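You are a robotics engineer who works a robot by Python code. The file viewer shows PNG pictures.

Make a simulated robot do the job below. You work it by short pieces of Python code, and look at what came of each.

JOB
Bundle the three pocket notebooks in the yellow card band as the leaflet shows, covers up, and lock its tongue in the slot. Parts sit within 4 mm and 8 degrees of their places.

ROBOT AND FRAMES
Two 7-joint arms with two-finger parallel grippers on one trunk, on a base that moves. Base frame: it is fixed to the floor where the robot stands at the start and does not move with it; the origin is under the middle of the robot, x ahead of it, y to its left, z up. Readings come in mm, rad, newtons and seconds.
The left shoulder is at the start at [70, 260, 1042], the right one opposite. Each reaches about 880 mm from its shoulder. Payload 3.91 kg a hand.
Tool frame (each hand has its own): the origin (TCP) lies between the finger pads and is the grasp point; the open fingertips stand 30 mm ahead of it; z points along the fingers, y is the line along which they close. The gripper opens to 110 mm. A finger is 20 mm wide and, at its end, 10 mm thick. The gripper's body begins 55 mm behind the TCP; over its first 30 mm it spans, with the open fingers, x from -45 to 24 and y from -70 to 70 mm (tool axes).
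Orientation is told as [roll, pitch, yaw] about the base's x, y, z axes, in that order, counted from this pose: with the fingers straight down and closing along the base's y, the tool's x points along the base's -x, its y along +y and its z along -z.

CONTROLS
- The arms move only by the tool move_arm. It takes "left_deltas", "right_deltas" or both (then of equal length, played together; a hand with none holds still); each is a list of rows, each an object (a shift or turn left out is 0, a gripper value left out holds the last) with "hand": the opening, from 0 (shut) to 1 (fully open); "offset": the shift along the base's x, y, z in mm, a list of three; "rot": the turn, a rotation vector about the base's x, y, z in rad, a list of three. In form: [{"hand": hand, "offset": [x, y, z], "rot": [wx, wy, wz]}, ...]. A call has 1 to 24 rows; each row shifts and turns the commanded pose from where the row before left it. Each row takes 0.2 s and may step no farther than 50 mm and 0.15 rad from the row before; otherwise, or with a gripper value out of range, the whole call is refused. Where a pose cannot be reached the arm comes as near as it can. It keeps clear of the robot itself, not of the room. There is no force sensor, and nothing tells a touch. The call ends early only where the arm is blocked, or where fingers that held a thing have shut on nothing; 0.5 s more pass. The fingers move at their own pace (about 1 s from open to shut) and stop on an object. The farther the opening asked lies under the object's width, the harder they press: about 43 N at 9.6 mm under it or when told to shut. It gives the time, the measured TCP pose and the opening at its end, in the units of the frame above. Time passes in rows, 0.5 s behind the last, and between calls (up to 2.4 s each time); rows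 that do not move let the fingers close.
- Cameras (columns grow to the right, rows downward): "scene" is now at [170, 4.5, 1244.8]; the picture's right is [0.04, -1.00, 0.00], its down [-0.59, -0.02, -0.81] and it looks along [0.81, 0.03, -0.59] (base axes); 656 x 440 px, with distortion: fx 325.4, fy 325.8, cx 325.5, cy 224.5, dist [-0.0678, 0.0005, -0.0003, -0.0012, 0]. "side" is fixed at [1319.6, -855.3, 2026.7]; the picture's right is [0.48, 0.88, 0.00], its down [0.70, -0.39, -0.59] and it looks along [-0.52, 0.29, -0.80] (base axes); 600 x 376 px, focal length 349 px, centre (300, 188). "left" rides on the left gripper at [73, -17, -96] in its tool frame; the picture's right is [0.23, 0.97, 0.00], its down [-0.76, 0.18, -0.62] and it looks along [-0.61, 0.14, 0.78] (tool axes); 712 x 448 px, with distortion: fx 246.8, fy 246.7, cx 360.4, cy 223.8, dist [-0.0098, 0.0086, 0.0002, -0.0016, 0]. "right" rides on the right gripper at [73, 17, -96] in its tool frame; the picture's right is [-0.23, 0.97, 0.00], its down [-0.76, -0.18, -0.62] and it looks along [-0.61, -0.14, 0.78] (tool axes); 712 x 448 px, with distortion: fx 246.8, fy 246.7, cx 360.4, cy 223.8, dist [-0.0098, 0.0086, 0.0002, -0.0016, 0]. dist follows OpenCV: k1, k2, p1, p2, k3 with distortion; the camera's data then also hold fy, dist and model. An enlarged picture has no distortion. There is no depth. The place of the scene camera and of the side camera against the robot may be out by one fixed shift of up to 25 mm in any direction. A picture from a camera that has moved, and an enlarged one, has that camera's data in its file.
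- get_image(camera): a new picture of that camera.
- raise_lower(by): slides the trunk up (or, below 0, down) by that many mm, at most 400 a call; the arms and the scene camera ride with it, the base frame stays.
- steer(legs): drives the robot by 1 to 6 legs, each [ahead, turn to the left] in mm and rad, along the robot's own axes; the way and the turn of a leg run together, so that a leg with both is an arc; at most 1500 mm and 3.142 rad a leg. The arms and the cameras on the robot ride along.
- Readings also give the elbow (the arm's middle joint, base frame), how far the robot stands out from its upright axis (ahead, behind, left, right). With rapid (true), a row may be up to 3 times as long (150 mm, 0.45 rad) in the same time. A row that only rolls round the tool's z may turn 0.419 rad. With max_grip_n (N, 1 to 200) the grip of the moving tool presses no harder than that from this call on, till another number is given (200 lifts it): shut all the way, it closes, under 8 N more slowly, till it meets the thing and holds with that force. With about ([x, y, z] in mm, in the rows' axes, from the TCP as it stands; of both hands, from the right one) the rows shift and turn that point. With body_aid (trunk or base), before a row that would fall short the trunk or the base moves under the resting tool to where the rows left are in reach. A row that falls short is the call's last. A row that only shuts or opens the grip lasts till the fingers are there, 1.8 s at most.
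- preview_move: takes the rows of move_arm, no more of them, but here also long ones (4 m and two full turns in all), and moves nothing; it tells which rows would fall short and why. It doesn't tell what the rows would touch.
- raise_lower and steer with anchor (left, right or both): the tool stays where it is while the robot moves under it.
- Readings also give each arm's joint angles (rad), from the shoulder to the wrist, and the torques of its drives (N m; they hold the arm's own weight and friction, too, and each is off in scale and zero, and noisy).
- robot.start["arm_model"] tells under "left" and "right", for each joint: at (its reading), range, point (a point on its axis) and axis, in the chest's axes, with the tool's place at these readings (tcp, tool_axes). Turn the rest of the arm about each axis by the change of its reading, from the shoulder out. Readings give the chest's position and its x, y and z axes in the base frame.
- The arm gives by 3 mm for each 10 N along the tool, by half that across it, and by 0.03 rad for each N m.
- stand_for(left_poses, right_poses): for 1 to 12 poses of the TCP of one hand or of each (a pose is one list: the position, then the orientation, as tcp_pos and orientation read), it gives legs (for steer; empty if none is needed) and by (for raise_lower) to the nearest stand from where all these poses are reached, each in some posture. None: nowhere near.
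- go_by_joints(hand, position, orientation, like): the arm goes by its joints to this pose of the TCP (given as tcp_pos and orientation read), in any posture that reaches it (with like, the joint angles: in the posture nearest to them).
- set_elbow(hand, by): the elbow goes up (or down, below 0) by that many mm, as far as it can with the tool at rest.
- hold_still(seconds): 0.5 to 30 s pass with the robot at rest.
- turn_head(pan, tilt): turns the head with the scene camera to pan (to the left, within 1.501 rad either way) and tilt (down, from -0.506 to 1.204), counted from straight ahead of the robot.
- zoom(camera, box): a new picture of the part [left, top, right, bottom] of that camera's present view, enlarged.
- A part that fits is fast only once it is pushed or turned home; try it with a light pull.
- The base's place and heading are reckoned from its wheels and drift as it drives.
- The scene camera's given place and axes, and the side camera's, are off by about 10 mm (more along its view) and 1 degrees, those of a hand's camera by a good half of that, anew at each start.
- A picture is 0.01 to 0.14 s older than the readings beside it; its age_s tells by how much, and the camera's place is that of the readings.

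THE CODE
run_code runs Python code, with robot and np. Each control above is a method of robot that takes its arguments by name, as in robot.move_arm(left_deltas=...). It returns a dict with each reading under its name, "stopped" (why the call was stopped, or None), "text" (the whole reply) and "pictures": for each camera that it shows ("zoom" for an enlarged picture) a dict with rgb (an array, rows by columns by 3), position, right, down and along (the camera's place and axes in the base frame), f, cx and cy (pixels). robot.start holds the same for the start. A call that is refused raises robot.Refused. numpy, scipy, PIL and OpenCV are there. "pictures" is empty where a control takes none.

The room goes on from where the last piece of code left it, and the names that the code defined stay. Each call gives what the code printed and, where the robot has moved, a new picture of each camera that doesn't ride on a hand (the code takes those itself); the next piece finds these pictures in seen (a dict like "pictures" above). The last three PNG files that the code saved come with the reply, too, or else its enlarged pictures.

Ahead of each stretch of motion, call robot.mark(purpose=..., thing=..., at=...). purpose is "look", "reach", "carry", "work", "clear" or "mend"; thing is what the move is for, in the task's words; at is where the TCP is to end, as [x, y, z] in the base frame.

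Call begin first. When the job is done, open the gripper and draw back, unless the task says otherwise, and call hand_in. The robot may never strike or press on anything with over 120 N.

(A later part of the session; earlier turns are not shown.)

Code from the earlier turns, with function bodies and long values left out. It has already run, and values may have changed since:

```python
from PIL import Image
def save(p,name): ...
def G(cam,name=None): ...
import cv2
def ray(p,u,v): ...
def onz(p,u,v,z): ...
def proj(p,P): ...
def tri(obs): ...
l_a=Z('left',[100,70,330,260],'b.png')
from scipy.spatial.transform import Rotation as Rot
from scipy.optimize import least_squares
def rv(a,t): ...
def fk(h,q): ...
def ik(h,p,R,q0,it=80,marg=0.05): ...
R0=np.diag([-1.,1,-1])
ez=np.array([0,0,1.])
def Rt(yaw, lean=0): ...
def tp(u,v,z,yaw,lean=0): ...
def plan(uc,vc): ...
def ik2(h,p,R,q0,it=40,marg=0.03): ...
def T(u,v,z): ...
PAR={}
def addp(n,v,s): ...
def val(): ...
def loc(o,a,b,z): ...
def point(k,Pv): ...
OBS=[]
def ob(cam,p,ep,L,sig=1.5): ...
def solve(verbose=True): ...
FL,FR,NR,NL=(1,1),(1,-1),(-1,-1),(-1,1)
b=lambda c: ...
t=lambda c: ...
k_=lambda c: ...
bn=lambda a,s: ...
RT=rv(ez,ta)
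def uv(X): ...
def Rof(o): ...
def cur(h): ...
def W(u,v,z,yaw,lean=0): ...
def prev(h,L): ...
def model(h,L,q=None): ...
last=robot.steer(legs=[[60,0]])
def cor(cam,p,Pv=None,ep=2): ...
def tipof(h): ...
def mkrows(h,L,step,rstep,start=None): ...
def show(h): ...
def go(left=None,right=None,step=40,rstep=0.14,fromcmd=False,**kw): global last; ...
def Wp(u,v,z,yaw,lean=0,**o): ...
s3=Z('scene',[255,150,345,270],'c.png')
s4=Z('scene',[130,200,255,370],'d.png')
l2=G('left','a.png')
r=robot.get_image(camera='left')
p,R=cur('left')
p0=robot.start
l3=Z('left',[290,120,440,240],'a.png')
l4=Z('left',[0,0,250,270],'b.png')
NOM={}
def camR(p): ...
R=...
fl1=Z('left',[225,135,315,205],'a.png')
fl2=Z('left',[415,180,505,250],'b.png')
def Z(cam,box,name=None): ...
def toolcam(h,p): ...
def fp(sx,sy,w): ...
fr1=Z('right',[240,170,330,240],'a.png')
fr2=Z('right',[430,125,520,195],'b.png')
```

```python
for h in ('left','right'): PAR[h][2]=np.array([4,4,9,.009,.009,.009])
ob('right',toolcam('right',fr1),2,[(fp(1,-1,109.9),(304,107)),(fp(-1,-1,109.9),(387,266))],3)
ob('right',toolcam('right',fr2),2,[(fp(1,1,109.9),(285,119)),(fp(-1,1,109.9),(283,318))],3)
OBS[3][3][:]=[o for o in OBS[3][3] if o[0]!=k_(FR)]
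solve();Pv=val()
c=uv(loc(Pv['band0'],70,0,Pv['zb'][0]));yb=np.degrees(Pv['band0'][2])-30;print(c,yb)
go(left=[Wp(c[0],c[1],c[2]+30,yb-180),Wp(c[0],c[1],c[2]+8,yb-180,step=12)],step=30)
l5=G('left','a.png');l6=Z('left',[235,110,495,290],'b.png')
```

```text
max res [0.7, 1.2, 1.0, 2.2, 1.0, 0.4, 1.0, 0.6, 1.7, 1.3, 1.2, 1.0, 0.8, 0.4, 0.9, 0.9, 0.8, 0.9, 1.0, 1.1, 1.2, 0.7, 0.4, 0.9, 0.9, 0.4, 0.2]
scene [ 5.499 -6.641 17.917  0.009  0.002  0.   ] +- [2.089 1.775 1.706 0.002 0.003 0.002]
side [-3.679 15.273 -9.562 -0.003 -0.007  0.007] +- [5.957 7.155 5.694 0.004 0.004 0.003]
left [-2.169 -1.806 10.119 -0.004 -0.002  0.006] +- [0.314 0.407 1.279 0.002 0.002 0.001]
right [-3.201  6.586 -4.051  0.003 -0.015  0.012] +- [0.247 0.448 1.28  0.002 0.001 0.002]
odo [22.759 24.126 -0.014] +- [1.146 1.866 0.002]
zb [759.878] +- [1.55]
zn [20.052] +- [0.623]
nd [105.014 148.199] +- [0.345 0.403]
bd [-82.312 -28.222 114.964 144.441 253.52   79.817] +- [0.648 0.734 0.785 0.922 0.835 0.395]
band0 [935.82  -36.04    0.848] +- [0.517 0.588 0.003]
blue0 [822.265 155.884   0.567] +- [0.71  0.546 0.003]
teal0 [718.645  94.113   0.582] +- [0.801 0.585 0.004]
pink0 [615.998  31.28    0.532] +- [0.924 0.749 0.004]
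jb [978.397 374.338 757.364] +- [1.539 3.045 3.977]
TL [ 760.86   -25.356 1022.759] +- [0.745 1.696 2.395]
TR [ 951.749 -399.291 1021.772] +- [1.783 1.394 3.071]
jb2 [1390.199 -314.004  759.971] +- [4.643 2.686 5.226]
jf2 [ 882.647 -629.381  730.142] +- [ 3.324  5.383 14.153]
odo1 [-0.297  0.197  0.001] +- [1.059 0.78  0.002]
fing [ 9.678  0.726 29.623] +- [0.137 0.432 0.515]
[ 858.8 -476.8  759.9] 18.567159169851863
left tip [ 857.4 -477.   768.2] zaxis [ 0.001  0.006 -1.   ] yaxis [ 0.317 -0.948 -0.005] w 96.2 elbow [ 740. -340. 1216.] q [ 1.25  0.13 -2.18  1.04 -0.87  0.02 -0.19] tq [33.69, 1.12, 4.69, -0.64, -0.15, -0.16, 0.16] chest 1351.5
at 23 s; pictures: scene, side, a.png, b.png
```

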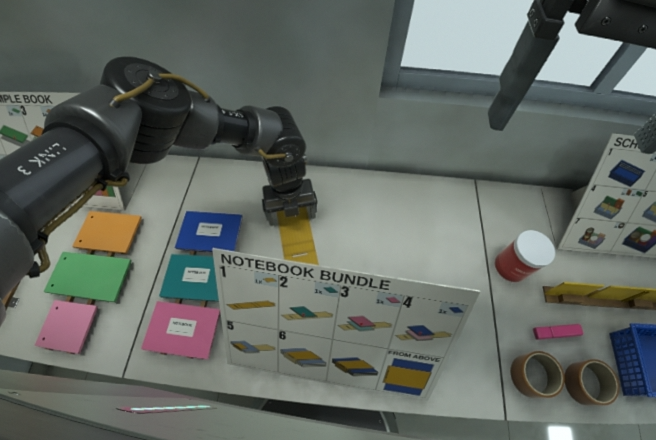

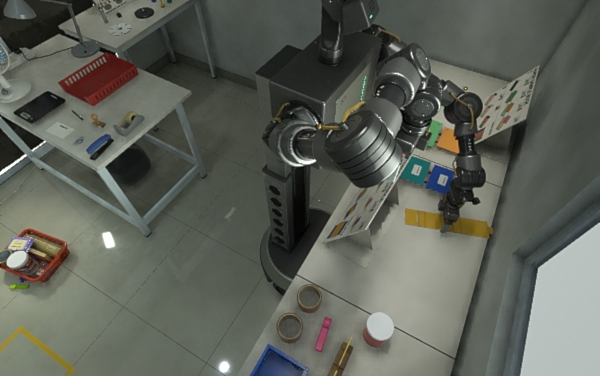

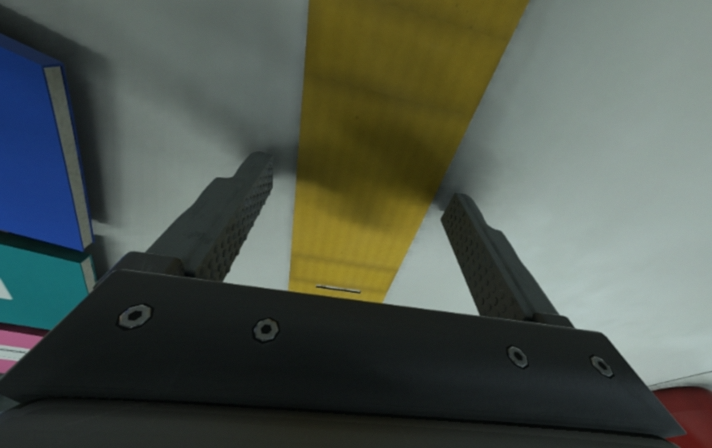

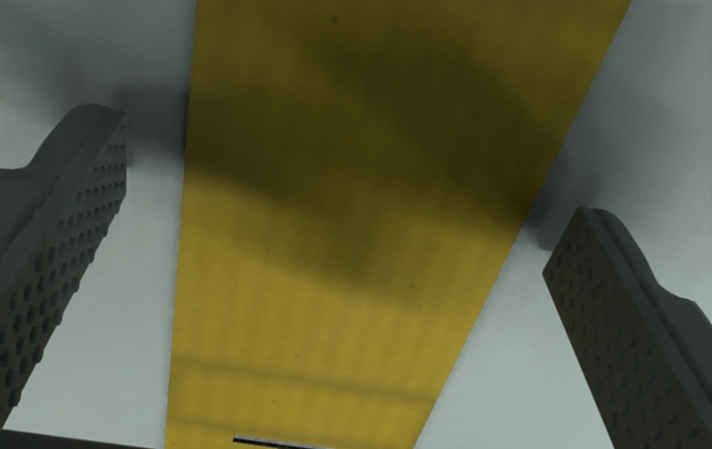

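```python
def ymask(p):
    a=p['rgb'].astype(float)+1; return (a[...,0]+a[...,1]-2*a[...,2])/(a[...,0]+a[...,1])
m=ymask(l6);E=[]
for y in range(10,420,40):
    xs=np.where(m[y]>0.4)[0];E.append((y,xs.min()-.5,xs.max()+.5))
print(E)
q=cor('left',l6);tq=cor('left',toolcam('left',l6))
for z in (757,759,761):
    a=np.array([onz(q,e[1],e[0],z) for e in E]);b_=np.array([onz(q,e[2],e[0],z) for e in E]);d=a[0]-a[-1];d/=np.linalg.norm(d);n=np.array([-d[1],d[0],0])
    print(z,np.degrees(np.arctan2(d[1],d[0]))-30,((a-tipof('left'))@n).round(1),((b_-tipof('left'))@n).round(1))
for z in (36,38,40):
    print(z,np.array([onz(tq,e[1],e[0],z)[1] for e in E]).round(1),np.array([onz(tq,e[2],e[0],z)[1] for e in E]).round(1))
print(np.array([onz(tq,e[1],e[0],38)[0] for e in E]).round(1))
l7=Z('left',[10,40,170,290],'a.png');l8=Z('left',[275,240,405,310],'b.png')
```

```text
[(10, np.float64(195.5), np.float64(626.5)), (50, np.float64(192.5), np.float64(606.5)), (90, np.float64(189.5), np.float64(587.5)), (130, np.float64(186.5), np.float64(567.5)), (170, np.float64(184.5), np.float64(548.5)), (210, np.float64(181.5), np.float64(529.5)), (250, np.float64(178.5), np.float64(509.5)), (290, np.float64(175.5), np.float64(489.5)), (330, np.float64(172.5), np.float64(470.5)), (370, np.float64(170.5), np.float64(450.5)), (410, np.float64(167.5), np.float64(430.5))]
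757 18.634093356052006 [38.9 39.  39.  39.1 38.9 38.9 39.  39.  39.1 38.9 38.9] [-45.  -44.9 -45.  -44.8 -44.9 -44.9 -44.7 -44.5 -44.6 -44.4 -44.1]
759 18.634093356052 [38.6 38.6 38.7 38.7 38.6 38.6 38.7 38.7 38.8 38.5 38.6] [-44.1 -43.9 -44.  -43.8 -43.9 -44.  -43.8 -43.6 -43.6 -43.4 -43.2]
761 18.63409335605204 [38.3 38.3 38.4 38.4 38.2 38.3 38.3 38.4 38.4 38.2 38.3] [-43.1 -43.  -43.  -42.9 -42.9 -43.  -42.8 -42.6 -42.7 -42.5 -42.2]
36 [-37.9 -37.9 -38.  -38.  -37.8 -37.8 -37.9 -37.9 -37.9 -37.7 -37.7] [41.8 41.7 41.8 41.7 41.8 41.9 41.7 41.6 41.7 41.6 41.4]
38 [-38.2 -38.2 -38.3 -38.3 -38.1 -38.2 -38.2 -38.2 -38.3 -38.  -38.1] [42.8 42.7 42.7 42.6 42.7 42.8 42.7 42.6 42.7 42.5 42.4]
40 [-38.5 -38.6 -38.6 -38.6 -38.4 -38.5 -38.5 -38.5 -38.6 -38.3 -38.4] [43.7 43.6 43.7 43.6 43.7 43.8 43.7 43.5 43.7 43.5 43.3]
[ 29.4  21.7  13.3   4.2  -5.8 -16.7 -28.7 -42.  -56.7 -73.1 -91.7]
at 23 s; pictures: a.png, b.png
```

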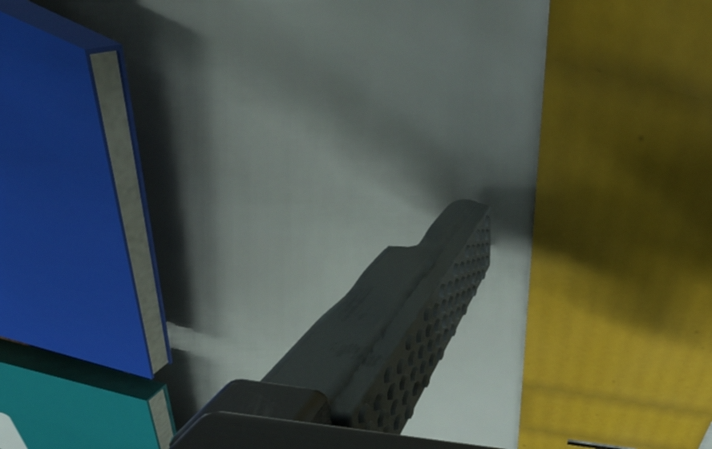

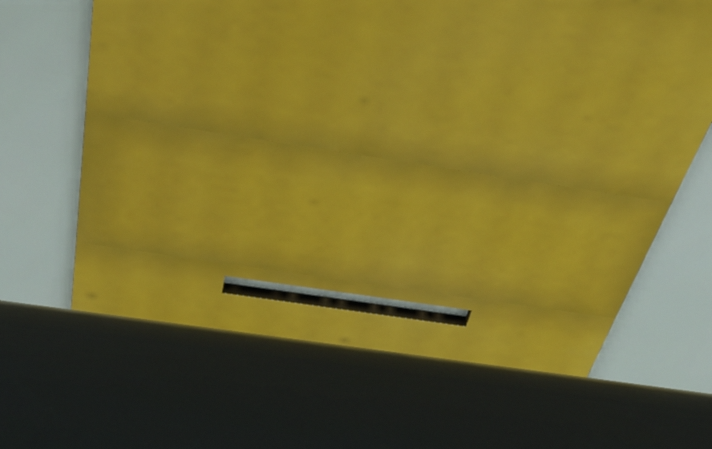

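```python
addp('th',9,2)
ob('left',l7,2,[(b(NR),(151,379)),(b(FR),(86,49)),(lambda Pv:point(b(FR),Pv)-ez*Pv['th'][0],(121,45)),(lambda Pv:point(b(NR),Pv)-ez*Pv['th'][0],(172,361)),(t(FR),(145,399))],3)
ob('left',l8,2,[(bn('BC',1),(85,110)),(bn('BC',-1),(672,200)),(bn('AB',1),(76,243)),(bn('AB',-1),(615,320))],6)
ob('left',l5,2,[(bn('CD',1),(303,75)),(bn('CD',-1),(471,118))],1.5)
c=uv(tipof('left')+2*cur('left')[1][:,1])
go(left=[Wp(c[0],c[1],759.3,yb-180,n=3)])
last=robot.move_arm(left_deltas=[dict(hand=72/110)],max_grip_n=10);show('left')
l9=Z('left',[235,110,495,290],'a.png')
```

```text
left tip [ 858.5 -477.9  760.5] zaxis [ 0.003 -0.001 -1.   ] yaxis [ 0.317 -0.948  0.002] w 96.1 elbow [ 739. -344. 1210.] q [ 1.23  0.12 -2.18  1.   -0.85  0.03 -0.21] tq [31.04, 0.17, 3.45, -0.64, -0.48, 0.04, 0.07] chest 1351.5
left tip [ 858.1 -478.   760.4] zaxis [ 0.002  0.001 -1.   ] yaxis [ 0.32  -0.947  0.   ] w 79.4 elbow [ 738. -345. 1207.] q [ 1.23  0.11 -2.18  1.   -0.85  0.03 -0.2 ] tq [30.84, 0.12, 4.68, -0.62, 0.11, 0.02, 0.1] chest 1351.5
at 25 s; pictures: scene, side, a.png
```

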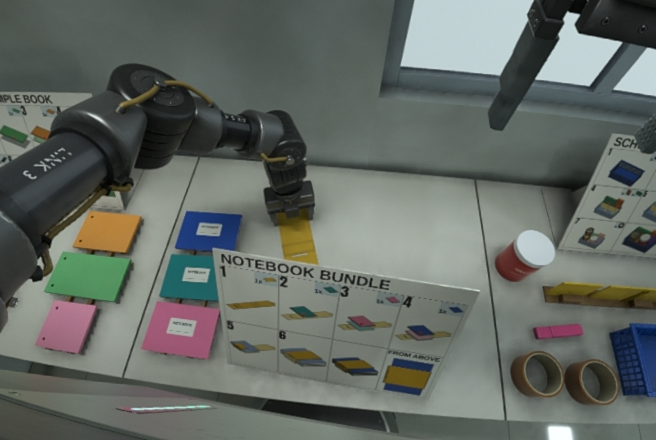

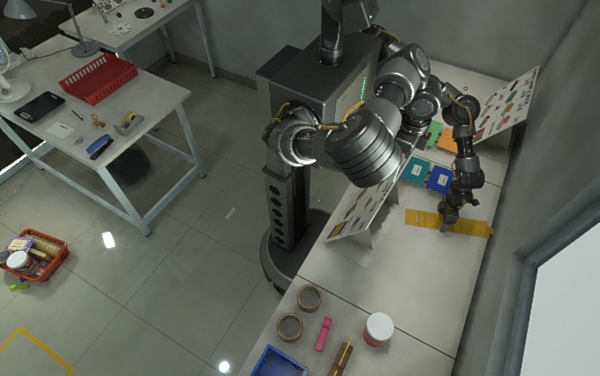

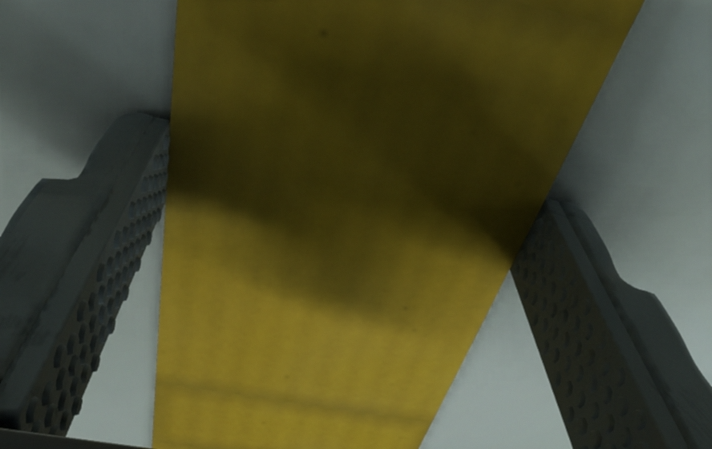

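```python
robot.mark(purpose='carry',thing='yellow card band',at=W(810,-602,760.5,-90)[0].tolist())
go(left=[Wp(858,-479,764.5,yb-180,n=1),Wp(848,-550,765,-135,n=5),Wp(810,-602,764.5,-90,n=8),Wp(810,-602,760.6,-90,n=2)])
l10=G('left','a.png');s6=Z('scene',[250,190,430,280],'b.png')
```

```text
left tip [ 810.4 -602.1  759.4] zaxis [ 0.001 -0.001 -1.   ] yaxis [ 1.    -0.001  0.001] w 79.4 elbow [ 709. -421. 1165.] q [ 1.06 -0.08 -1.79  0.86 -1.11 -0.27  0.96] tq [29.77, -4.01, 4.65, 1.6, -0.13, 0.19, 0.08] chest 1351.1
at 29 s; pictures: scene, side, a.png, b.png
```

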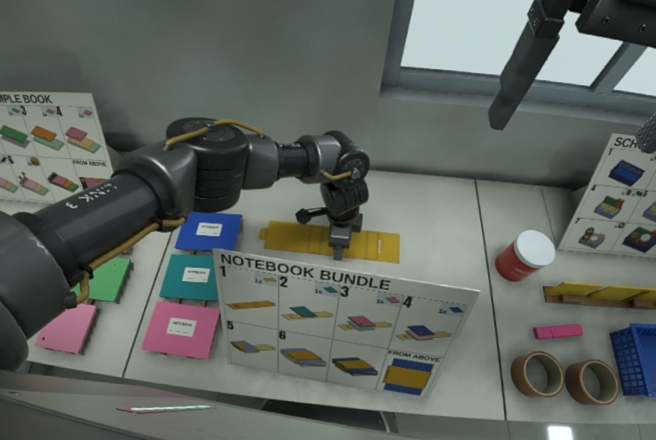

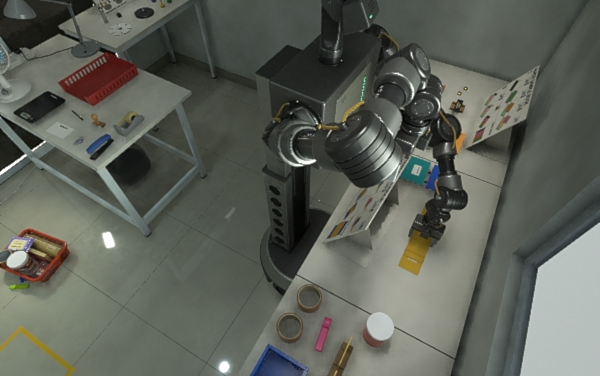

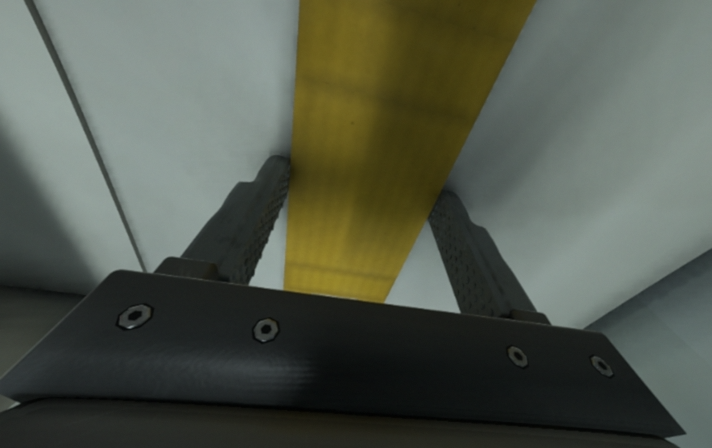

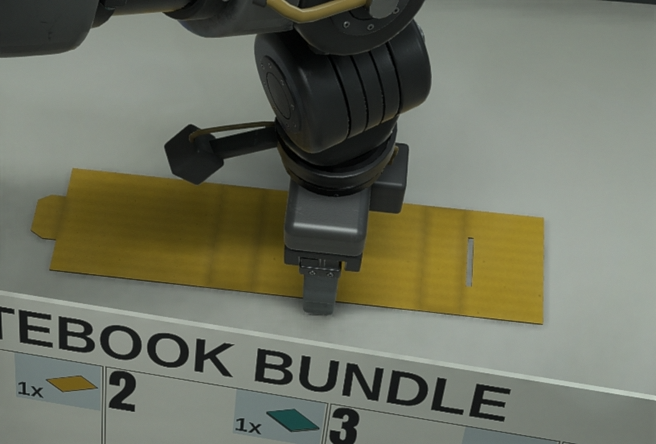

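```python
addp('band1',[*T(810,-672,0)[:2],np.radians(120)],[100,100,1]); bn1=lambda a,s:('band1',a,s)
PAR['zb'][1][:]=761.5;PAR['zb'][2][:]=0.6
ob('scene',s6,2,[(bn1('E',1),(50,269)),(bn1('E',-1),(72,168)),(bn1('A',1),(542,323)),(bn1('A',-1),(545,218))],1.5)
ob('left',l10,2,[(bn1('CD',1),(295,79)),(bn1('CD',-1),(474,124)),(bn1('BC',1),(285,265)),(bn1('BC',-1),(397,278))],1.5)
solve(False);Pv=val()
def nbpose(n): o=val()[n];c=uv([o[0],o[1],0]);return c[0],c[1],np.degrees(o[2])-30
for n in ('teal0','pink0','blue0','band1'):print(n,nbpose(n))
print(Pv['zb'],Pv['zn'],Pv['th'],Pv['left'])
u_,v_,y_=nbpose('teal0')
robot.mark(purpose='reach',thing='teal notebook',at=W(u_,v_,774,y_-90)[0].tolist())
go(left=[Wp(810,-602,760.5,-90,n=2,g=110),Wp(810,-598,790,-90,n=2),Wp(808,-540,815,-90,n=2),Wp(795,-370,820,-89),Wp(755,-305,820,-88),Wp(u_+10,v_,812,y_-90),Wp(u_,v_,790,y_-90,n=2)])
l11=G('left','a.png');s7=Z('scene',[250,190,430,280],'b.png')
```

```text
teal0 (np.float64(670.6), np.float64(-278.1), np.float64(3.3571281880934265))
pink0 (np.float64(550.6), np.float64(-281.3), np.float64(0.6412510225892518))
blue0 (np.float64(791.5), np.float64(-276.4), np.float64(2.5430763234513734))
band1 (np.float64(809.7), np.float64(-671.6), np.float64(89.93464089824911))
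[762.2] [19.702] [7.408] [-2.046 -2.315  9.56  -0.007 -0.003  0.005]
left tip [ 668.7 -275.   788.9] zaxis [ 0.002 -0.002 -1.   ] yaxis [0.998 0.06  0.002] w 109.8 elbow [ 600.  -79. 1202.] q [ 0.96  0.92 -1.76  1.87 -0.99 -0.54  0.92] tq [19.99, 8.73, 4.88, 3.98, -0.1, -0.06, 0.01] chest 1352.2
at 33 s; pictures: scene, side, a.png, b.png
```

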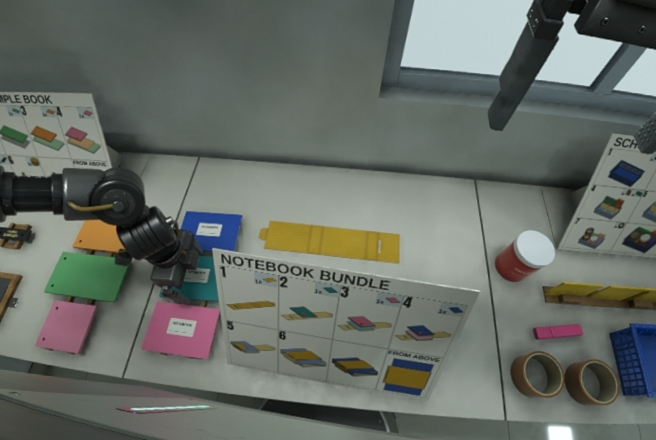

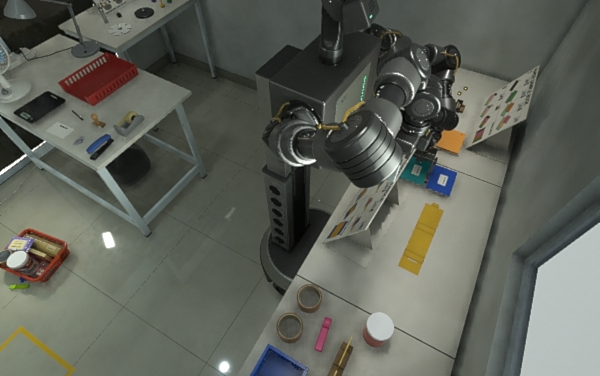

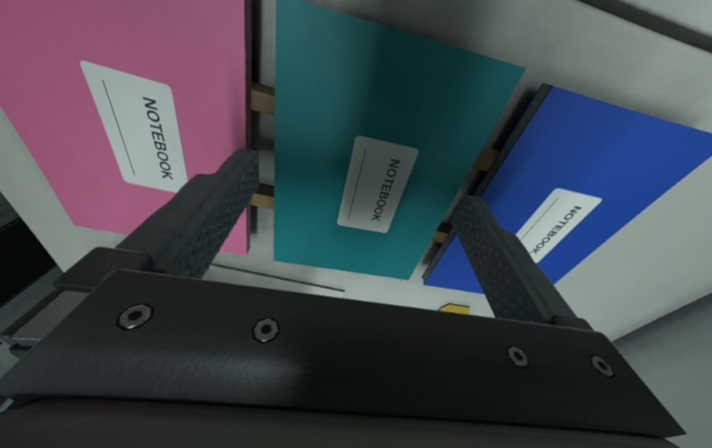

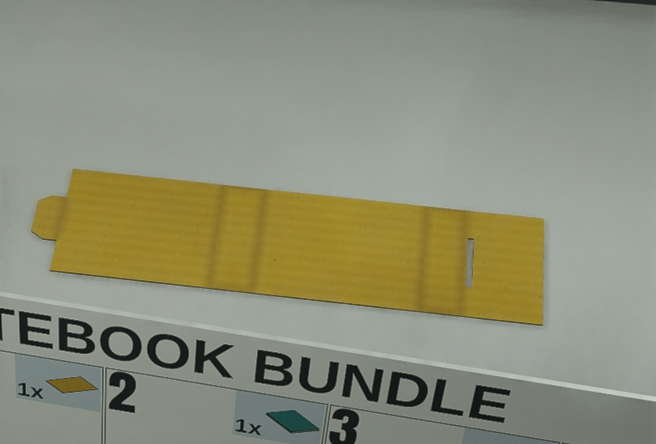

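```python
from scipy.ndimage import map_coordinates, gaussian_filter
def rectpts(x,ab,Rb=np.eye(3)):
    R=Rb@Rot.from_rotvec(x[3:6]).as_matrix();return x[:3]+np.c_[ab,np.zeros(len(ab))]@R.T
def fitcorn(cam,obs,x0,hw=(74,52.5),tilt=0.01):
    ab=np.array([(a*hw[0],b*hw[1]) for (a,b),_ in obs]);px=np.array([q for _,q in obs])
    s=least_squares(lambda x:np.r_[(proj(cam,rectpts(x,ab))-px).ravel(),x[3:5]/tilt],x0);return s.x,np.abs(s.fun).max()
def fitedges(cam,x0,hw=(74,52.5),rng=5,tilt=0.01,name=None,edges=((1,0),(-1,0),(0,1),(0,-1))):
    img=gaussian_filter(cam['rgb'].astype(float),(0.6,0.6,0));H_,W_=img.shape[:2];x=np.array(x0,float)
    def smp(P): return np.stack([map_coordinates(img[...,c],[P[:,1],P[:,0]],order=1) for c in range(3)],1)
    chrom=lambda c:c/(c.sum(-1,keepdims=True)+1e-6)
    g=proj(cam,rectpts(x,np.array([(a*hw[0],b*hw[1]) for a in (-.8,-.6,.6,.8) for b in (-.6,0,.6)])));g=g[(g[:,0]>0)&(g[:,0]<W_)&(g[:,1]>0)&(g[:,1]<H_)]
    ref=np.median(chrom(smp(g)),0)
    for it in range(2):
        M=[]
        for ea,eb in edges:
            for tt in np.linspace(-.93,.93,25):
                ab=np.array([[ea*hw[0],tt*hw[1]] if ea else [tt*hw[0],eb*hw[1]]]);d=np.array([[0,1.] if ea else [1.,0]])
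                p0=proj(cam,rectpts(x,ab))[0];tg=proj(cam,rectpts(x,ab+d))[0]-p0;n=np.array([-tg[1],tg[0]])/np.linalg.norm(tg)
                if (proj(cam,rectpts(x,ab+[[ea,eb]]))[0]-p0)@n<0:n=-n
                if not(rng+3<p0[0]<W_-rng-3 and rng+3<p0[1]<H_-rng-3):continue
                ss=np.arange(-rng-2,rng+2.01,.25);c=smp(p0+ss[:,None]*n);ci=c[:6].mean(0)
                if np.abs(chrom(ci)-ref).max()>.06:continue
                dd=np.linalg.norm(c-ci,axis=1)
                if dd.max()<20:continue
                i0=np.argmax(dd>max(12,.2*dd.max()));lev=dd[i0:i0+9].max()/2;i=np.argmax(dd>lev)
                if i<6:continue
                M.append((ab[0],p0+n*(ss[i-1]+.25*(lev-dd[i-1])/(dd[i]-dd[i-1])),n,(ea,eb)))
        AB=np.array([m[0] for m in M]);PX=np.array([m[1] for m in M]);N=np.array([m[2] for m in M])
        s=least_squares(lambda x:np.r_[((proj(cam,rectpts(x,AB))-PX)*N).sum(1),(x[3:5]-np.array(x0)[3:5])/tilt],x,loss='cauchy',f_scale=.7);x=s.x
    if name:
        o=cam['rgb'].copy();cs=proj(cam,rectpts(x,np.array([(1,1),(1,-1),(-1,-1),(-1,1)])*hw))
        cv2.polylines(o,[np.round(cs*8).astype(np.int32)],True,(255,255,255),1,cv2.LINE_AA,3)
        for q in PX:cv2.circle(o,tuple(int(round(v)) for v in q),1,(255,0,0),-1)
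        Image.fromarray(o).save(name)
    print('fit',x,'n',[sum(m[3]==e for m in M) for e in edges],'med',np.median(np.abs(s.fun)).round(2));return x
def tcam(h,p): return cor(h,toolcam(h,p))
x,e=fitcorn(tcam('left',l11),[((1,1),(525,68)),((-1,1),(409,279)),((-1,-1),(274,261))],np.array([0,0,38,0,0,0.]));print(x,e)
xt=fitedges(tcam('left',l11),x,rng=3,name='a.png')
print(uv(cur('left')[0]+cur('left')[1]@xt[:3]))
def toolpose(h,p):
    n=toolcam(h,p);R=camR(p)@camR(n).T;return np.array(p['position'])-R@n['position'],R
p,R=toolpose('left',l11);print(uv(p+30*R[:,2]),uv(p+R@xt[:3]))
```

```text
[-3.978  2.386 37.751  0.005  0.002 -0.002] 0.6334634180359444
fit [-3.648  2.053 37.639  0.007  0.003  0.003] n [18, 25, 25, 23] med 0.1
[ 671.  -278.5  781.3]
[ 669.7 -277.7  790.1] [ 672.  -281.2  782.4]
at 33 s; pictures: a.png
```

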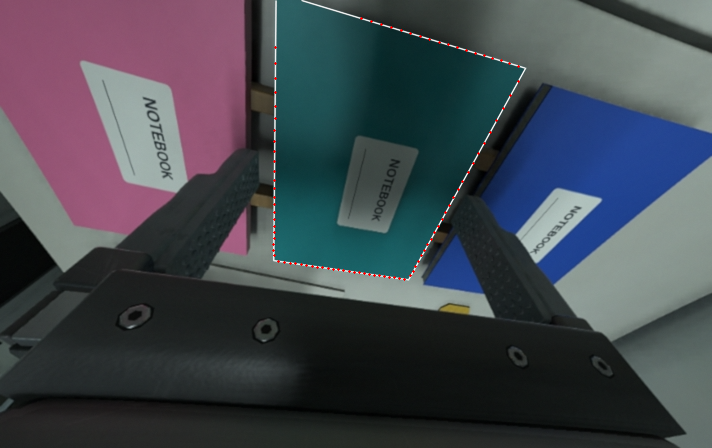

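```python
def cur(h):
    p=robot.get_image(camera=h)['pictures'][h];return toolpose(h,p)
def rd(h): R=Rof(last[h+'_orientation']);return uv(np.array(last[h+'_tcp_pos'])+30*R[:,2])
def grab(x):
    global last
    p,R=cur('left');d=R@np.array([x[0],x[1],0]);d[2]=0;dz=x[2]-30+6.3
    last=robot.move_arm(left_deltas=[dict(offset=(d-ez*2).tolist(),rot=[0,0,-x[5]]),dict(offset=[0,0,-2])]+[dict(offset=[0,0,-(dz-4)/2])]*2);show('left');print(rd('left'))
    x2=fitedges(tcam('left',G('left')),np.array([0,0,23.7,x[3],x[4],0]),rng=7,name='a.png')
    if abs(x2[2]-23.7)<1.8 and abs(x2[1])<2.4:
        last=robot.move_arm(left_deltas=[dict(hand=95/110)],max_grip_n=15);show('left')
        return fitedges(tcam('left',G('left')),np.array([x2[0],0,x2[2],x[3],x[4],0]),rng=5,name='b.png')
xh=grab(xt)
```

```text
left tip [ 673.8 -281.   776.3] zaxis [ 0.003 -0.003 -1.   ] yaxis [0.998 0.058 0.003] w 109.8 elbow [ 607.  -83. 1197.] q [ 0.96  0.88 -1.79  1.82 -0.95 -0.53  0.9 ] tq [19.62, 8.78, 4.65, 3.39, -0.01, -0.09, 0.05] chest 1350.6
[ 672.8 -279.1  776.8]
fit [ 0.782 -1.862 23.87   0.007  0.004  0.002] n [14, 25, 25, 23] med 0.12
left tip [ 673.8 -280.9  776.1] zaxis [ 0.002 -0.003 -1.   ] yaxis [0.998 0.058 0.002] w 104.7 elbow [ 607.  -83. 1197.] q [ 0.96  0.88 -1.79  1.82 -0.95 -0.52  0.9 ] tq [20.5, 7.45, 4.9, 3.39, -0.13, 0.0, 0.02] chest 1350.6
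fit [ 0.506 -0.174 23.561  0.006  0.005  0.003] n [15, 25, 25, 21] med 0.11
at 35 s; pictures: scene, side, a.png, b.png
```

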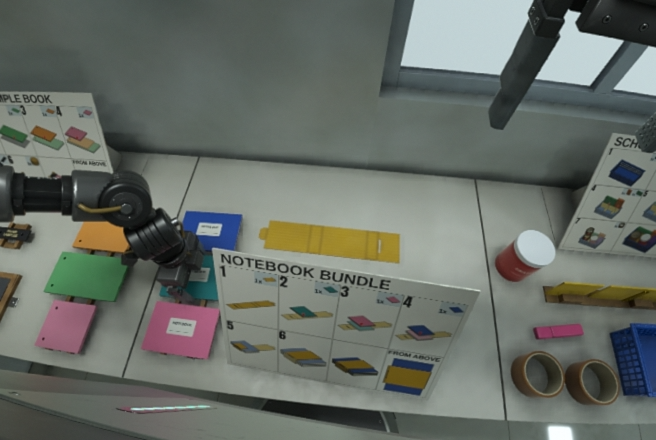

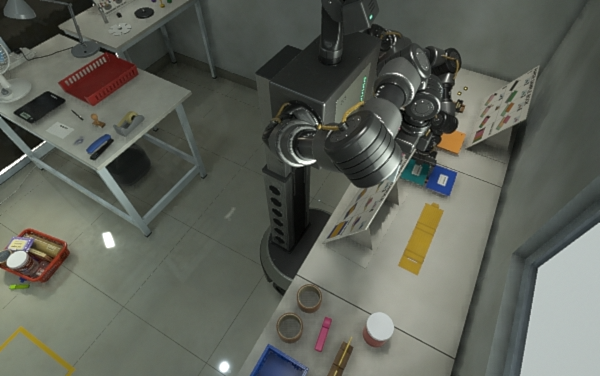

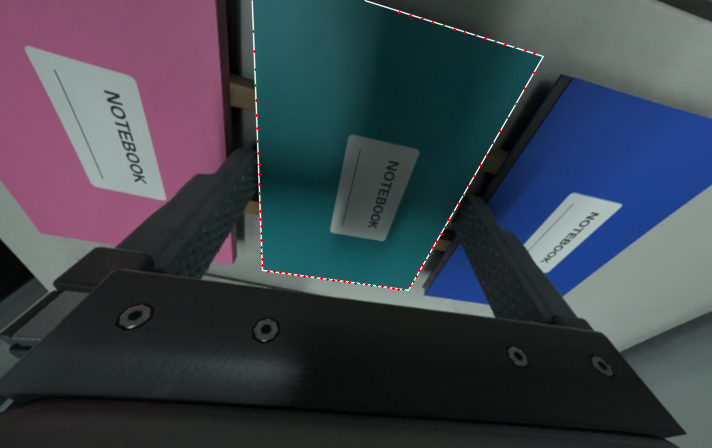

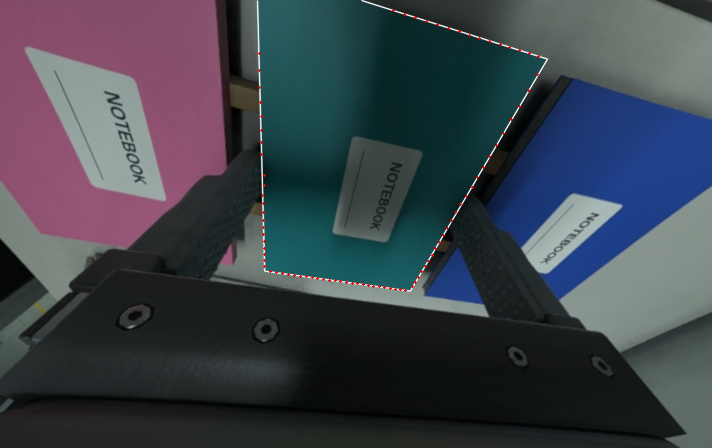

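```python
robot.mark(purpose='carry',thing='teal notebook',at=W(810,-611.4,763.5,0)[0].tolist())
c=uv(tipof('left'))
go(left=[Wp(c[0],c[1],790,y_-90,n=2),Wp(c[0]+12,c[1],810,y_-90,n=1),Wp(760,-305,815,-80,n=3),Wp(802,-370,815,-60,n=3),Wp(812,-520,805,-25,n=5),Wp(810,-595,785,-4,n=3),Wp(810,-611.4,770,0,n=2),Wp(810,-611.4,768.5,0,n=1)])
l12=G('left','a.png');s8=Z('scene',[250,190,430,280],'b.png')
xh=fitedges(tcam('left',l12),xh,rng=5)
```

```text
STOPPED stopped in row 5 (left hand): the held thing left the tool; the commanded pose is now the measured one
left tip [ 731.1 -296.4  813.8] zaxis [-0.006  0.001 -1.   ] yaxis [ 0.991  0.131 -0.005] w 94.4 elbow [ 638. -106. 1212.] q [ 1.07  0.81 -1.72  1.75 -1.11 -0.42  1.03] tq [23.04, 6.87, 6.04, 3.12, 0.01, -0.22, 0.05] chest 1350.4
fit [-3.284 -2.521 30.443  0.007  0.006  0.084] n [0, 2, 6, 11] med 0.53
at 37 s; pictures: scene, side, a.png, b.png
```

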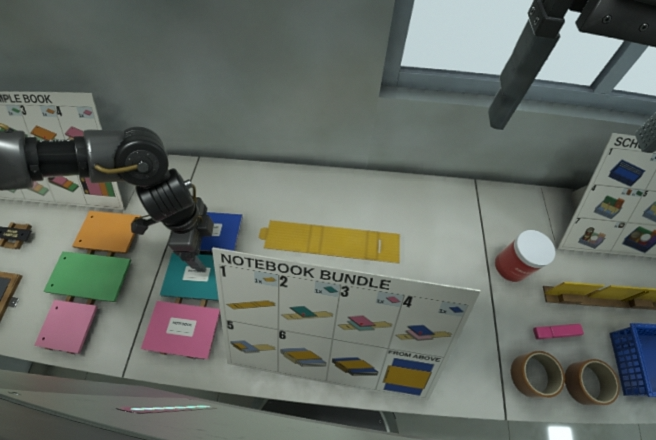

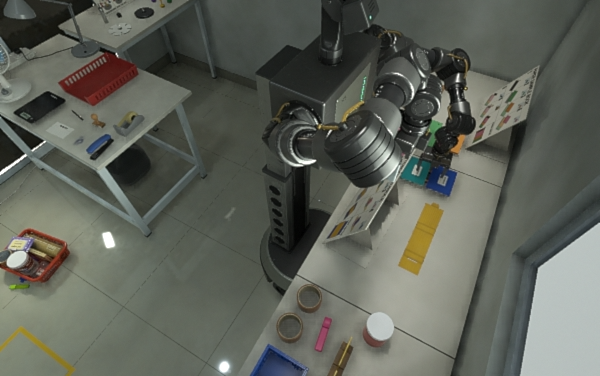

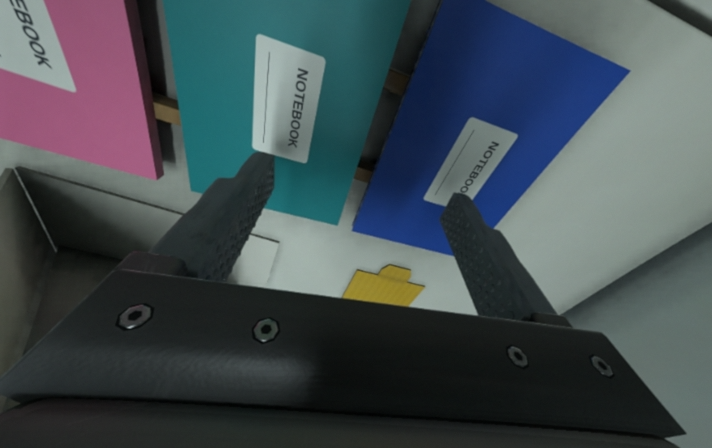

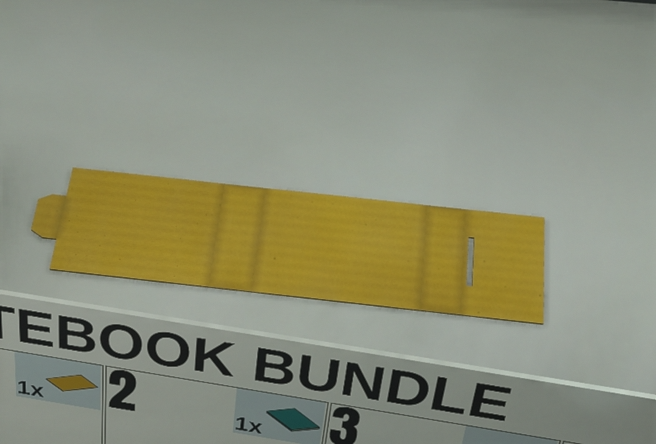

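```python
def nbinit(n,pic):
    o=val()[n];p,R=toolpose('left',pic);c=np.array([o[0],o[1],782.3]);Rn=rv(ez,o[2]-np.pi/2)@R0
    return np.r_[R.T@(c-p),Rot.from_matrix(R.T@Rn).as_rotvec()]
def nbworld(x,pic):
    p,R=toolpose('left',pic);Rn=RT.T@R@Rot.from_rotvec(x[3:]).as_matrix();return uv(p+R@x[:3]),round(np.degrees(np.arctan2(Rn[1,1],Rn[0,1])),2),Rn[:,2]
for n in ('teal0','blue0','pink0'):
    x=fitedges(tcam('left',l12),nbinit(n,l12),rng=8,name='c.png' if n=='teal0' else None);print(n,nbworld(x,l12))
_=Z('side',[400,158,458,196],'a.png');_=Z('scene',[135,320,200,365],'b.png')
```

```text
fit [ 23.578 -55.903  62.66   -0.006  -0.005   0.036] n [0, 2, 13, 7] med 0.52
teal0 (array([ 672.4, -280.3,  781.5]), np.float64(5.45), array([ 0.001, -0.004, -1.   ]))
fit [12.159 62.15  61.034 -0.003  0.     0.092] n [18, 21, 19, 24] med 0.06
blue0 (array([ 791. , -276.2,  782.5]), np.float64(2.24), array([-0.003,  0.001, -1.   ]))
fit [  51.166 -163.28    44.547   -0.005   -0.002    0.126] n [0, 16, 14, 0] med 0.06
pink0 (array([ 562.5, -267.1,  800.2]), np.float64(0.28), array([-0.001, -0.001, -1.   ]))
at 37 s; pictures: c.png, a.png, b.png
```

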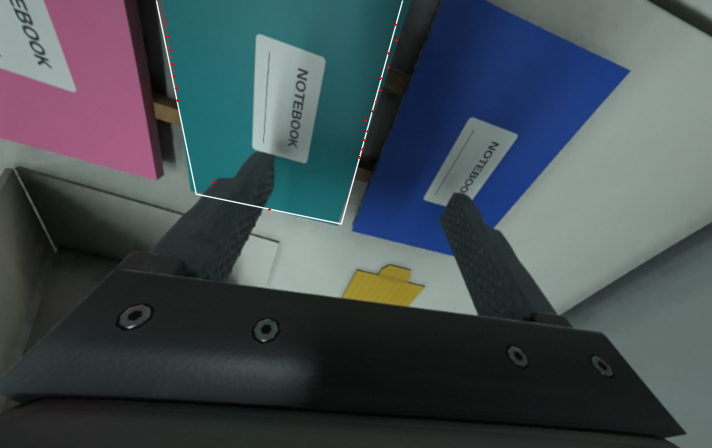

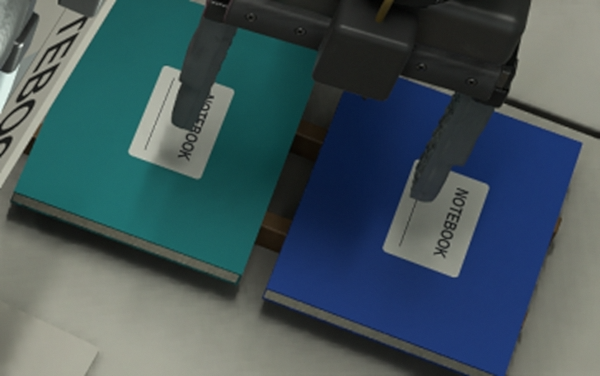

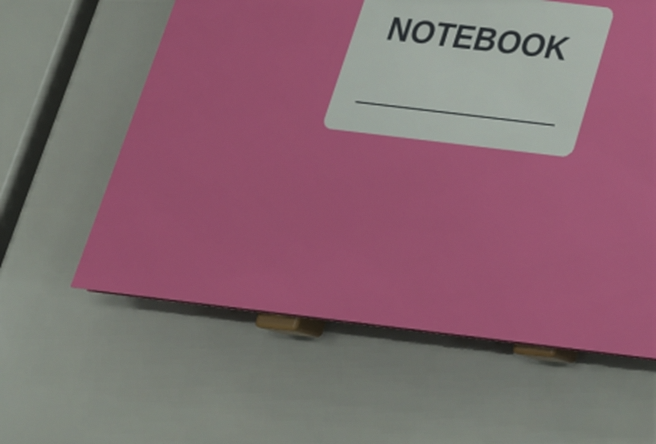

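```python
l13=Z('left',[120,120,230,200],'a.png');l14=Z('left',[310,170,410,240],'b.png');sd2=Z('side',[420,178,450,197],'c.png')
```

```text
at 37 s; pictures: a.png, b.png, c.png
```

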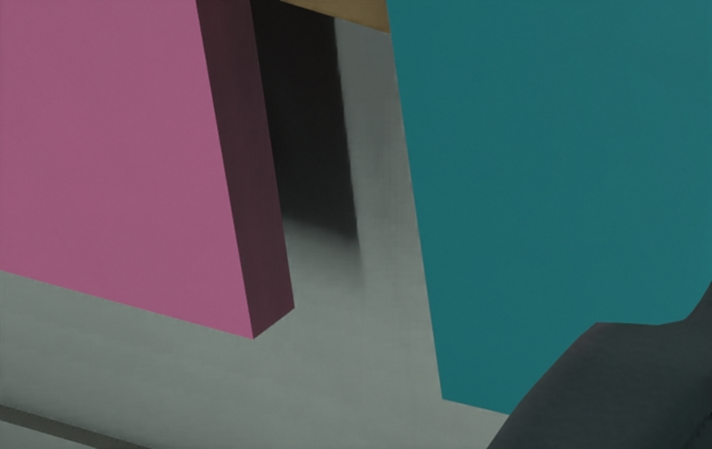

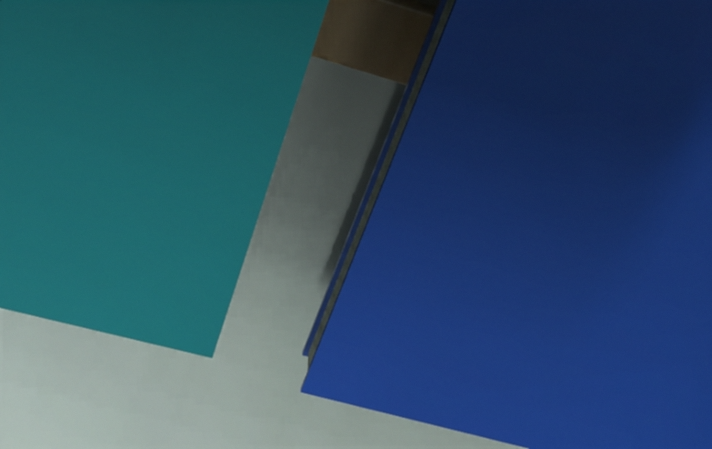

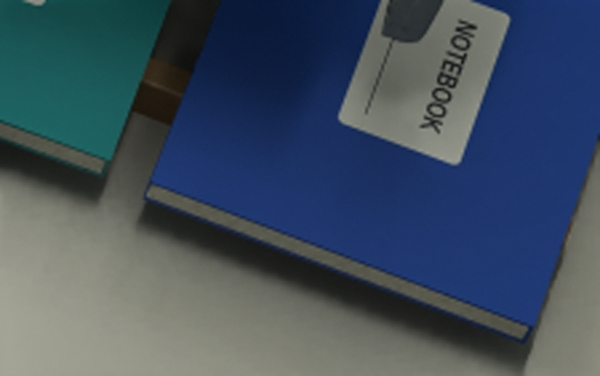

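```python
def below(q,top,bot,z=782.4):
    X=onz(q,*top,z);s=least_squares(lambda h:proj(q,X-ez*h[0])[0]-bot,[8.]);return s.x,s.fun
q13=cor('left',l13);q14=cor('left',l14)
print(below(q13,(253,339),(294,307)),below(q14,(301,392),(302,354)))
a=uv(onz(q13,442,399,782.4));a2=uv(onz(q13,386,0,782.4));b_=uv(onz(q14,212,357,782.4));b2=uv(onz(q14,328,0,782.4));print(a,a2,b_,b2,np.linalg.norm(a-b_))
print(np.degrees(np.arctan2(*(b_-a)[[1,0]])),np.degrees(np.arctan2(*(a2-a)[[1,0]]))-90,np.degrees(np.arctan2(*(b2-b_)[[1,0]]))-90)
print('pink FR',uv(onz(q13,253,339,782.4)),uv(onz(q13,195,0,782.4)),'blue NR',uv(onz(q14,301,392,782.4)),uv(onz(q14,454,0,782.4)))
```

```text
(array([8.078]), array([0.498, 0.657])) (array([7.451]), array([0.802, 0.04 ]))
[ 624.3 -357.5  782.4] [ 621.6 -307.4  782.4] [ 729.8 -351.4  782.4] [ 727.2 -301.9  782.4] 105.6762035654196
3.3091521678025533 3.0848123304975132 3.0067122439458984
pink FR [ 603.2 -356.3  782.4] [ 603.  -314.3  782.4] blue NR [ 741.8 -352.9  782.4] [ 739.3 -297.4  782.4]
at 37 s; pictures: none, as the robot has not moved
```

```python
robot.mark(purpose='mend',thing='teal notebook',at=W(672,-280.6,773.7,-86.9)[0].tolist())
go(left=[Wp(690,-285,803,-86,n=3,g=110),Wp(672,-280.6,791,-86.9,n=2),Wp(672,-280.6,786,-86.9,n=2)])
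l11=G('left');xt=fitedges(tcam('left',l11),np.array([0,1,33.6,.006,.004,0]),rng=7,name='a.png');print(nbworld(xt,l11))
```

```text
left tip [ 672.9 -282.4  785.3] zaxis [-0.001  0.003 -1.   ] yaxis [ 0.998  0.061 -0.   ] w 109.6 elbow [ 606.  -83. 1197.] q [ 0.96  0.89 -1.75  1.85 -1.   -0.54  0.93] tq [19.53, 7.27, 4.79, 4.11, -0.03, -0.12, 0.06] chest 1351.7
fit [ 0.814  1.281 32.439  0.005  0.     0.006] n [15, 25, 25, 22] med 0.12
(array([ 674.1, -281.5,  782.8]), np.float64(3.14), array([-0.005,  0.003, -1.   ]))
at 38 s; pictures: scene, side, a.png
```

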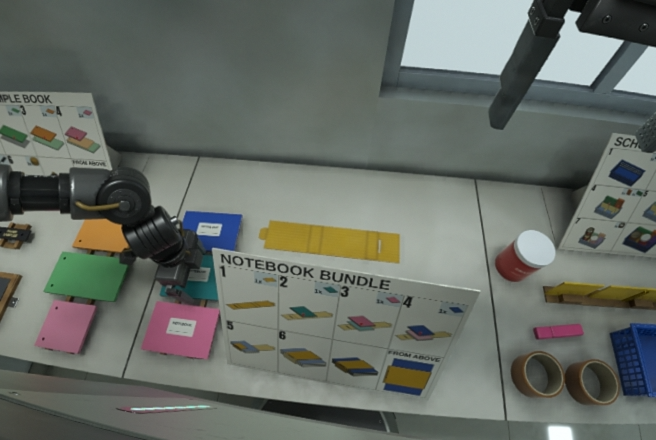

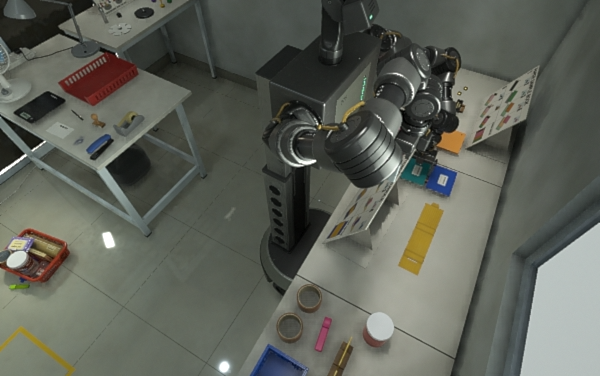

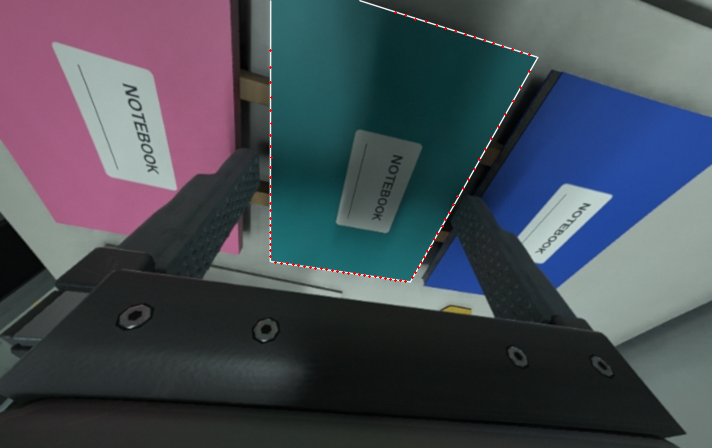

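```python
def grab(x,yoff=0.,depth=9.0):
    global last
    p,R=cur('left');d=R@np.array([x[0],x[1]-yoff,0])*.7;d[2]=0;dz=x[2]-30+depth
    last=robot.move_arm(left_deltas=[dict(offset=(d-ez*1).tolist(),rot=[0,0,-x[5]+.003])]+[dict(offset=[0,0,-(dz-1)/3])]*3);show('left')
    x2=fitedges(tcam('left',G('left')),np.array([0,yoff,30-depth,x[3],x[4],0]),rng=7,name='a.png')
    if abs(x2[2]-30+depth)<1.0 and abs(x2[1])<2.4:
        last=robot.move_arm(left_deltas=[dict(hand=90/110)],max_grip_n=35);show('left')
        x2=fitedges(tcam('left',G('left')),np.array([x2[0],0,x2[2],x[3],x[4],0]),rng=5)
        last=robot.move_arm(left_deltas=[dict(offset=[0,0,z]) for z in (3,6,8)]);print(last['stopped']);show('left')
        return fitedges(tcam('left',G('left')),x2,rng=5,name='b.png')
xh=grab(xt,1.2)
```

```text
left tip [ 672.4 -281.3  772.6] zaxis [-0.001  0.002 -1.   ] yaxis [ 0.999  0.05  -0.001] w 109.6 elbow [ 605.  -88. 1187.] q [ 0.94  0.88 -1.76  1.81 -0.97 -0.54  0.89] tq [19.14, 8.14, 5.33, 3.86, -0.05, 0.08, -0.03] chest 1351.7
fit [ 0.372  1.401 20.639  0.003  0.    -0.002] n [15, 25, 25, 23] med 0.12
left tip [ 672.8 -281.3  772.7] zaxis [ 0.     0.002 -1.   ] yaxis [0.999 0.05  0.   ] w 104.3 elbow [ 605.  -88. 1187.] q [ 0.94  0.88 -1.76  1.81 -0.96 -0.54  0.88] tq [19.48, 8.2, 4.9, 3.4, -0.14, 0.0, 0.08] chest 1351.7
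fit [ 0.425 -0.193 20.713  0.004 -0.001 -0.   ] n [15, 25, 25, 22] med 0.09
None
left tip [ 671.5 -280.6  791.5] zaxis [ 0.001  0.001 -1.   ] yaxis [0.999 0.051 0.001] w 104.3 elbow [ 606.  -81. 1197.] q [ 0.96  0.9  -1.74  1.87 -1.02 -0.54  0.93] tq [20.9, 7.61, 5.61, 3.32, -0.16, 0.08, 0.01] chest 1351.7
fit [ 0.403 -0.259 20.616  0.004  0.001 -0.001] n [15, 25, 25, 23] med 0.09
at 41 s; pictures: scene, side, a.png, b.png
```

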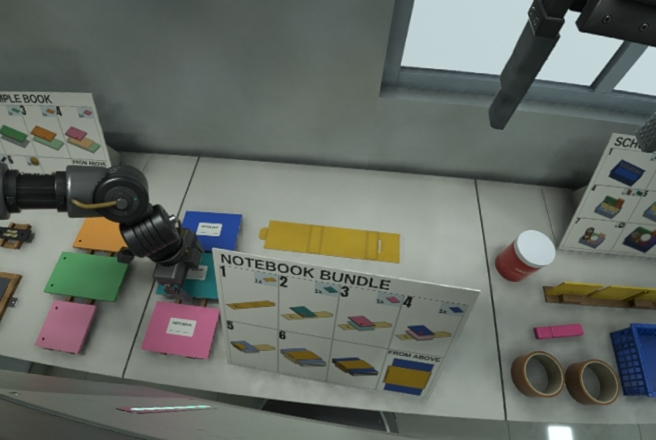

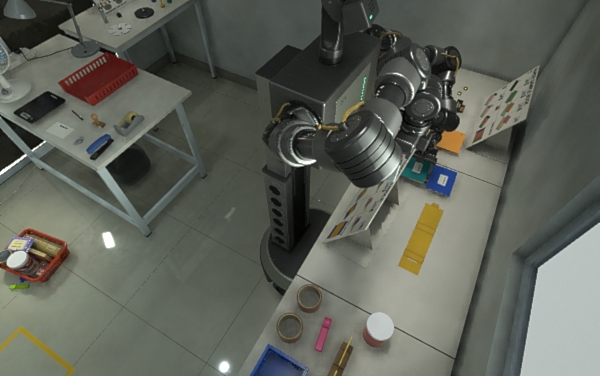

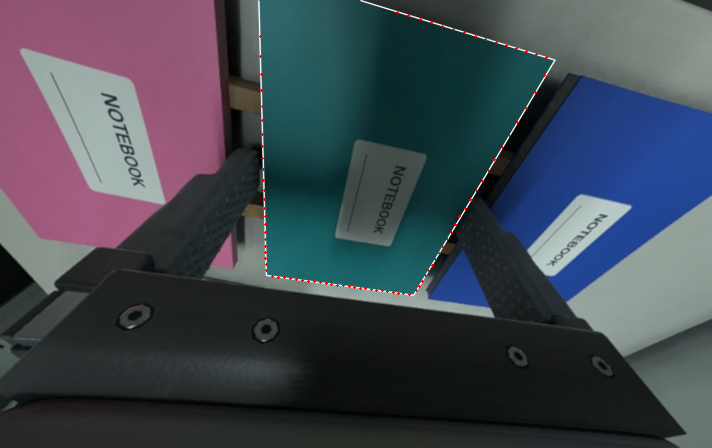

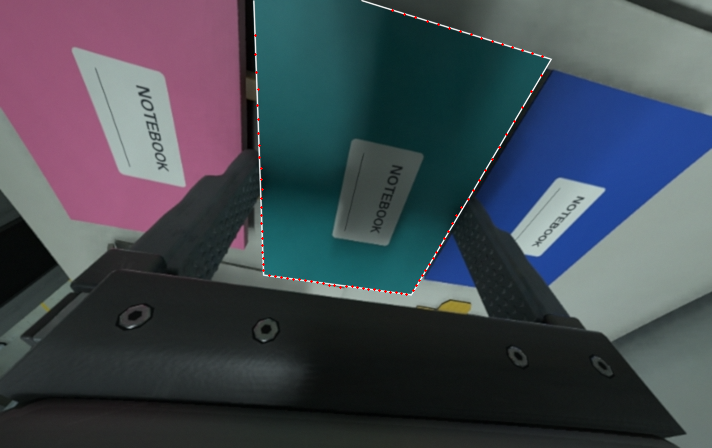

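```python
robot.mark(purpose='carry',thing='teal notebook',at=W(810,-611.4,762,0)[0].tolist())
go(left=[Wp(685,-283,800,-86,n=1),Wp(760,-305,805,-80,n=3),Wp(802,-370,805,-60,n=3),Wp(812,-520,798,-25,n=5),Wp(810,-595,782,-4,n=3),Wp(810,-611.4,770,0,n=2),Wp(810,-611.4,767,0,n=1)])
l12=G('left','a.png');s8=Z('scene',[250,190,430,280],'b.png')
xh=fitedges(tcam('left',l12),xh,rng=5);print(nbworld(xh,l12))
```

```text
left tip [ 810.8 -611.8  765.8] zaxis [ 0.001 -0.    -1.   ] yaxis [-0.005  1.    -0.001] w 104.3 elbow [ 693. -423. 1138.] q [ 0.96 -0.08 -1.46  0.8  -1.21 -0.53  2.35] tq [30.23, -3.48, 4.85, 3.67, -0.05, -0.14, 0.06] chest 1352.1
fit [ 0.403 -0.256 20.85   0.005 -0.002 -0.   ] n [15, 25, 21, 22] med 0.09
(array([ 810.3, -612. ,  774.9]), np.float64(90.28), array([ 0.003, -0.006, -1.   ]))
at 45 s; pictures: scene, side, a.png, b.png
```

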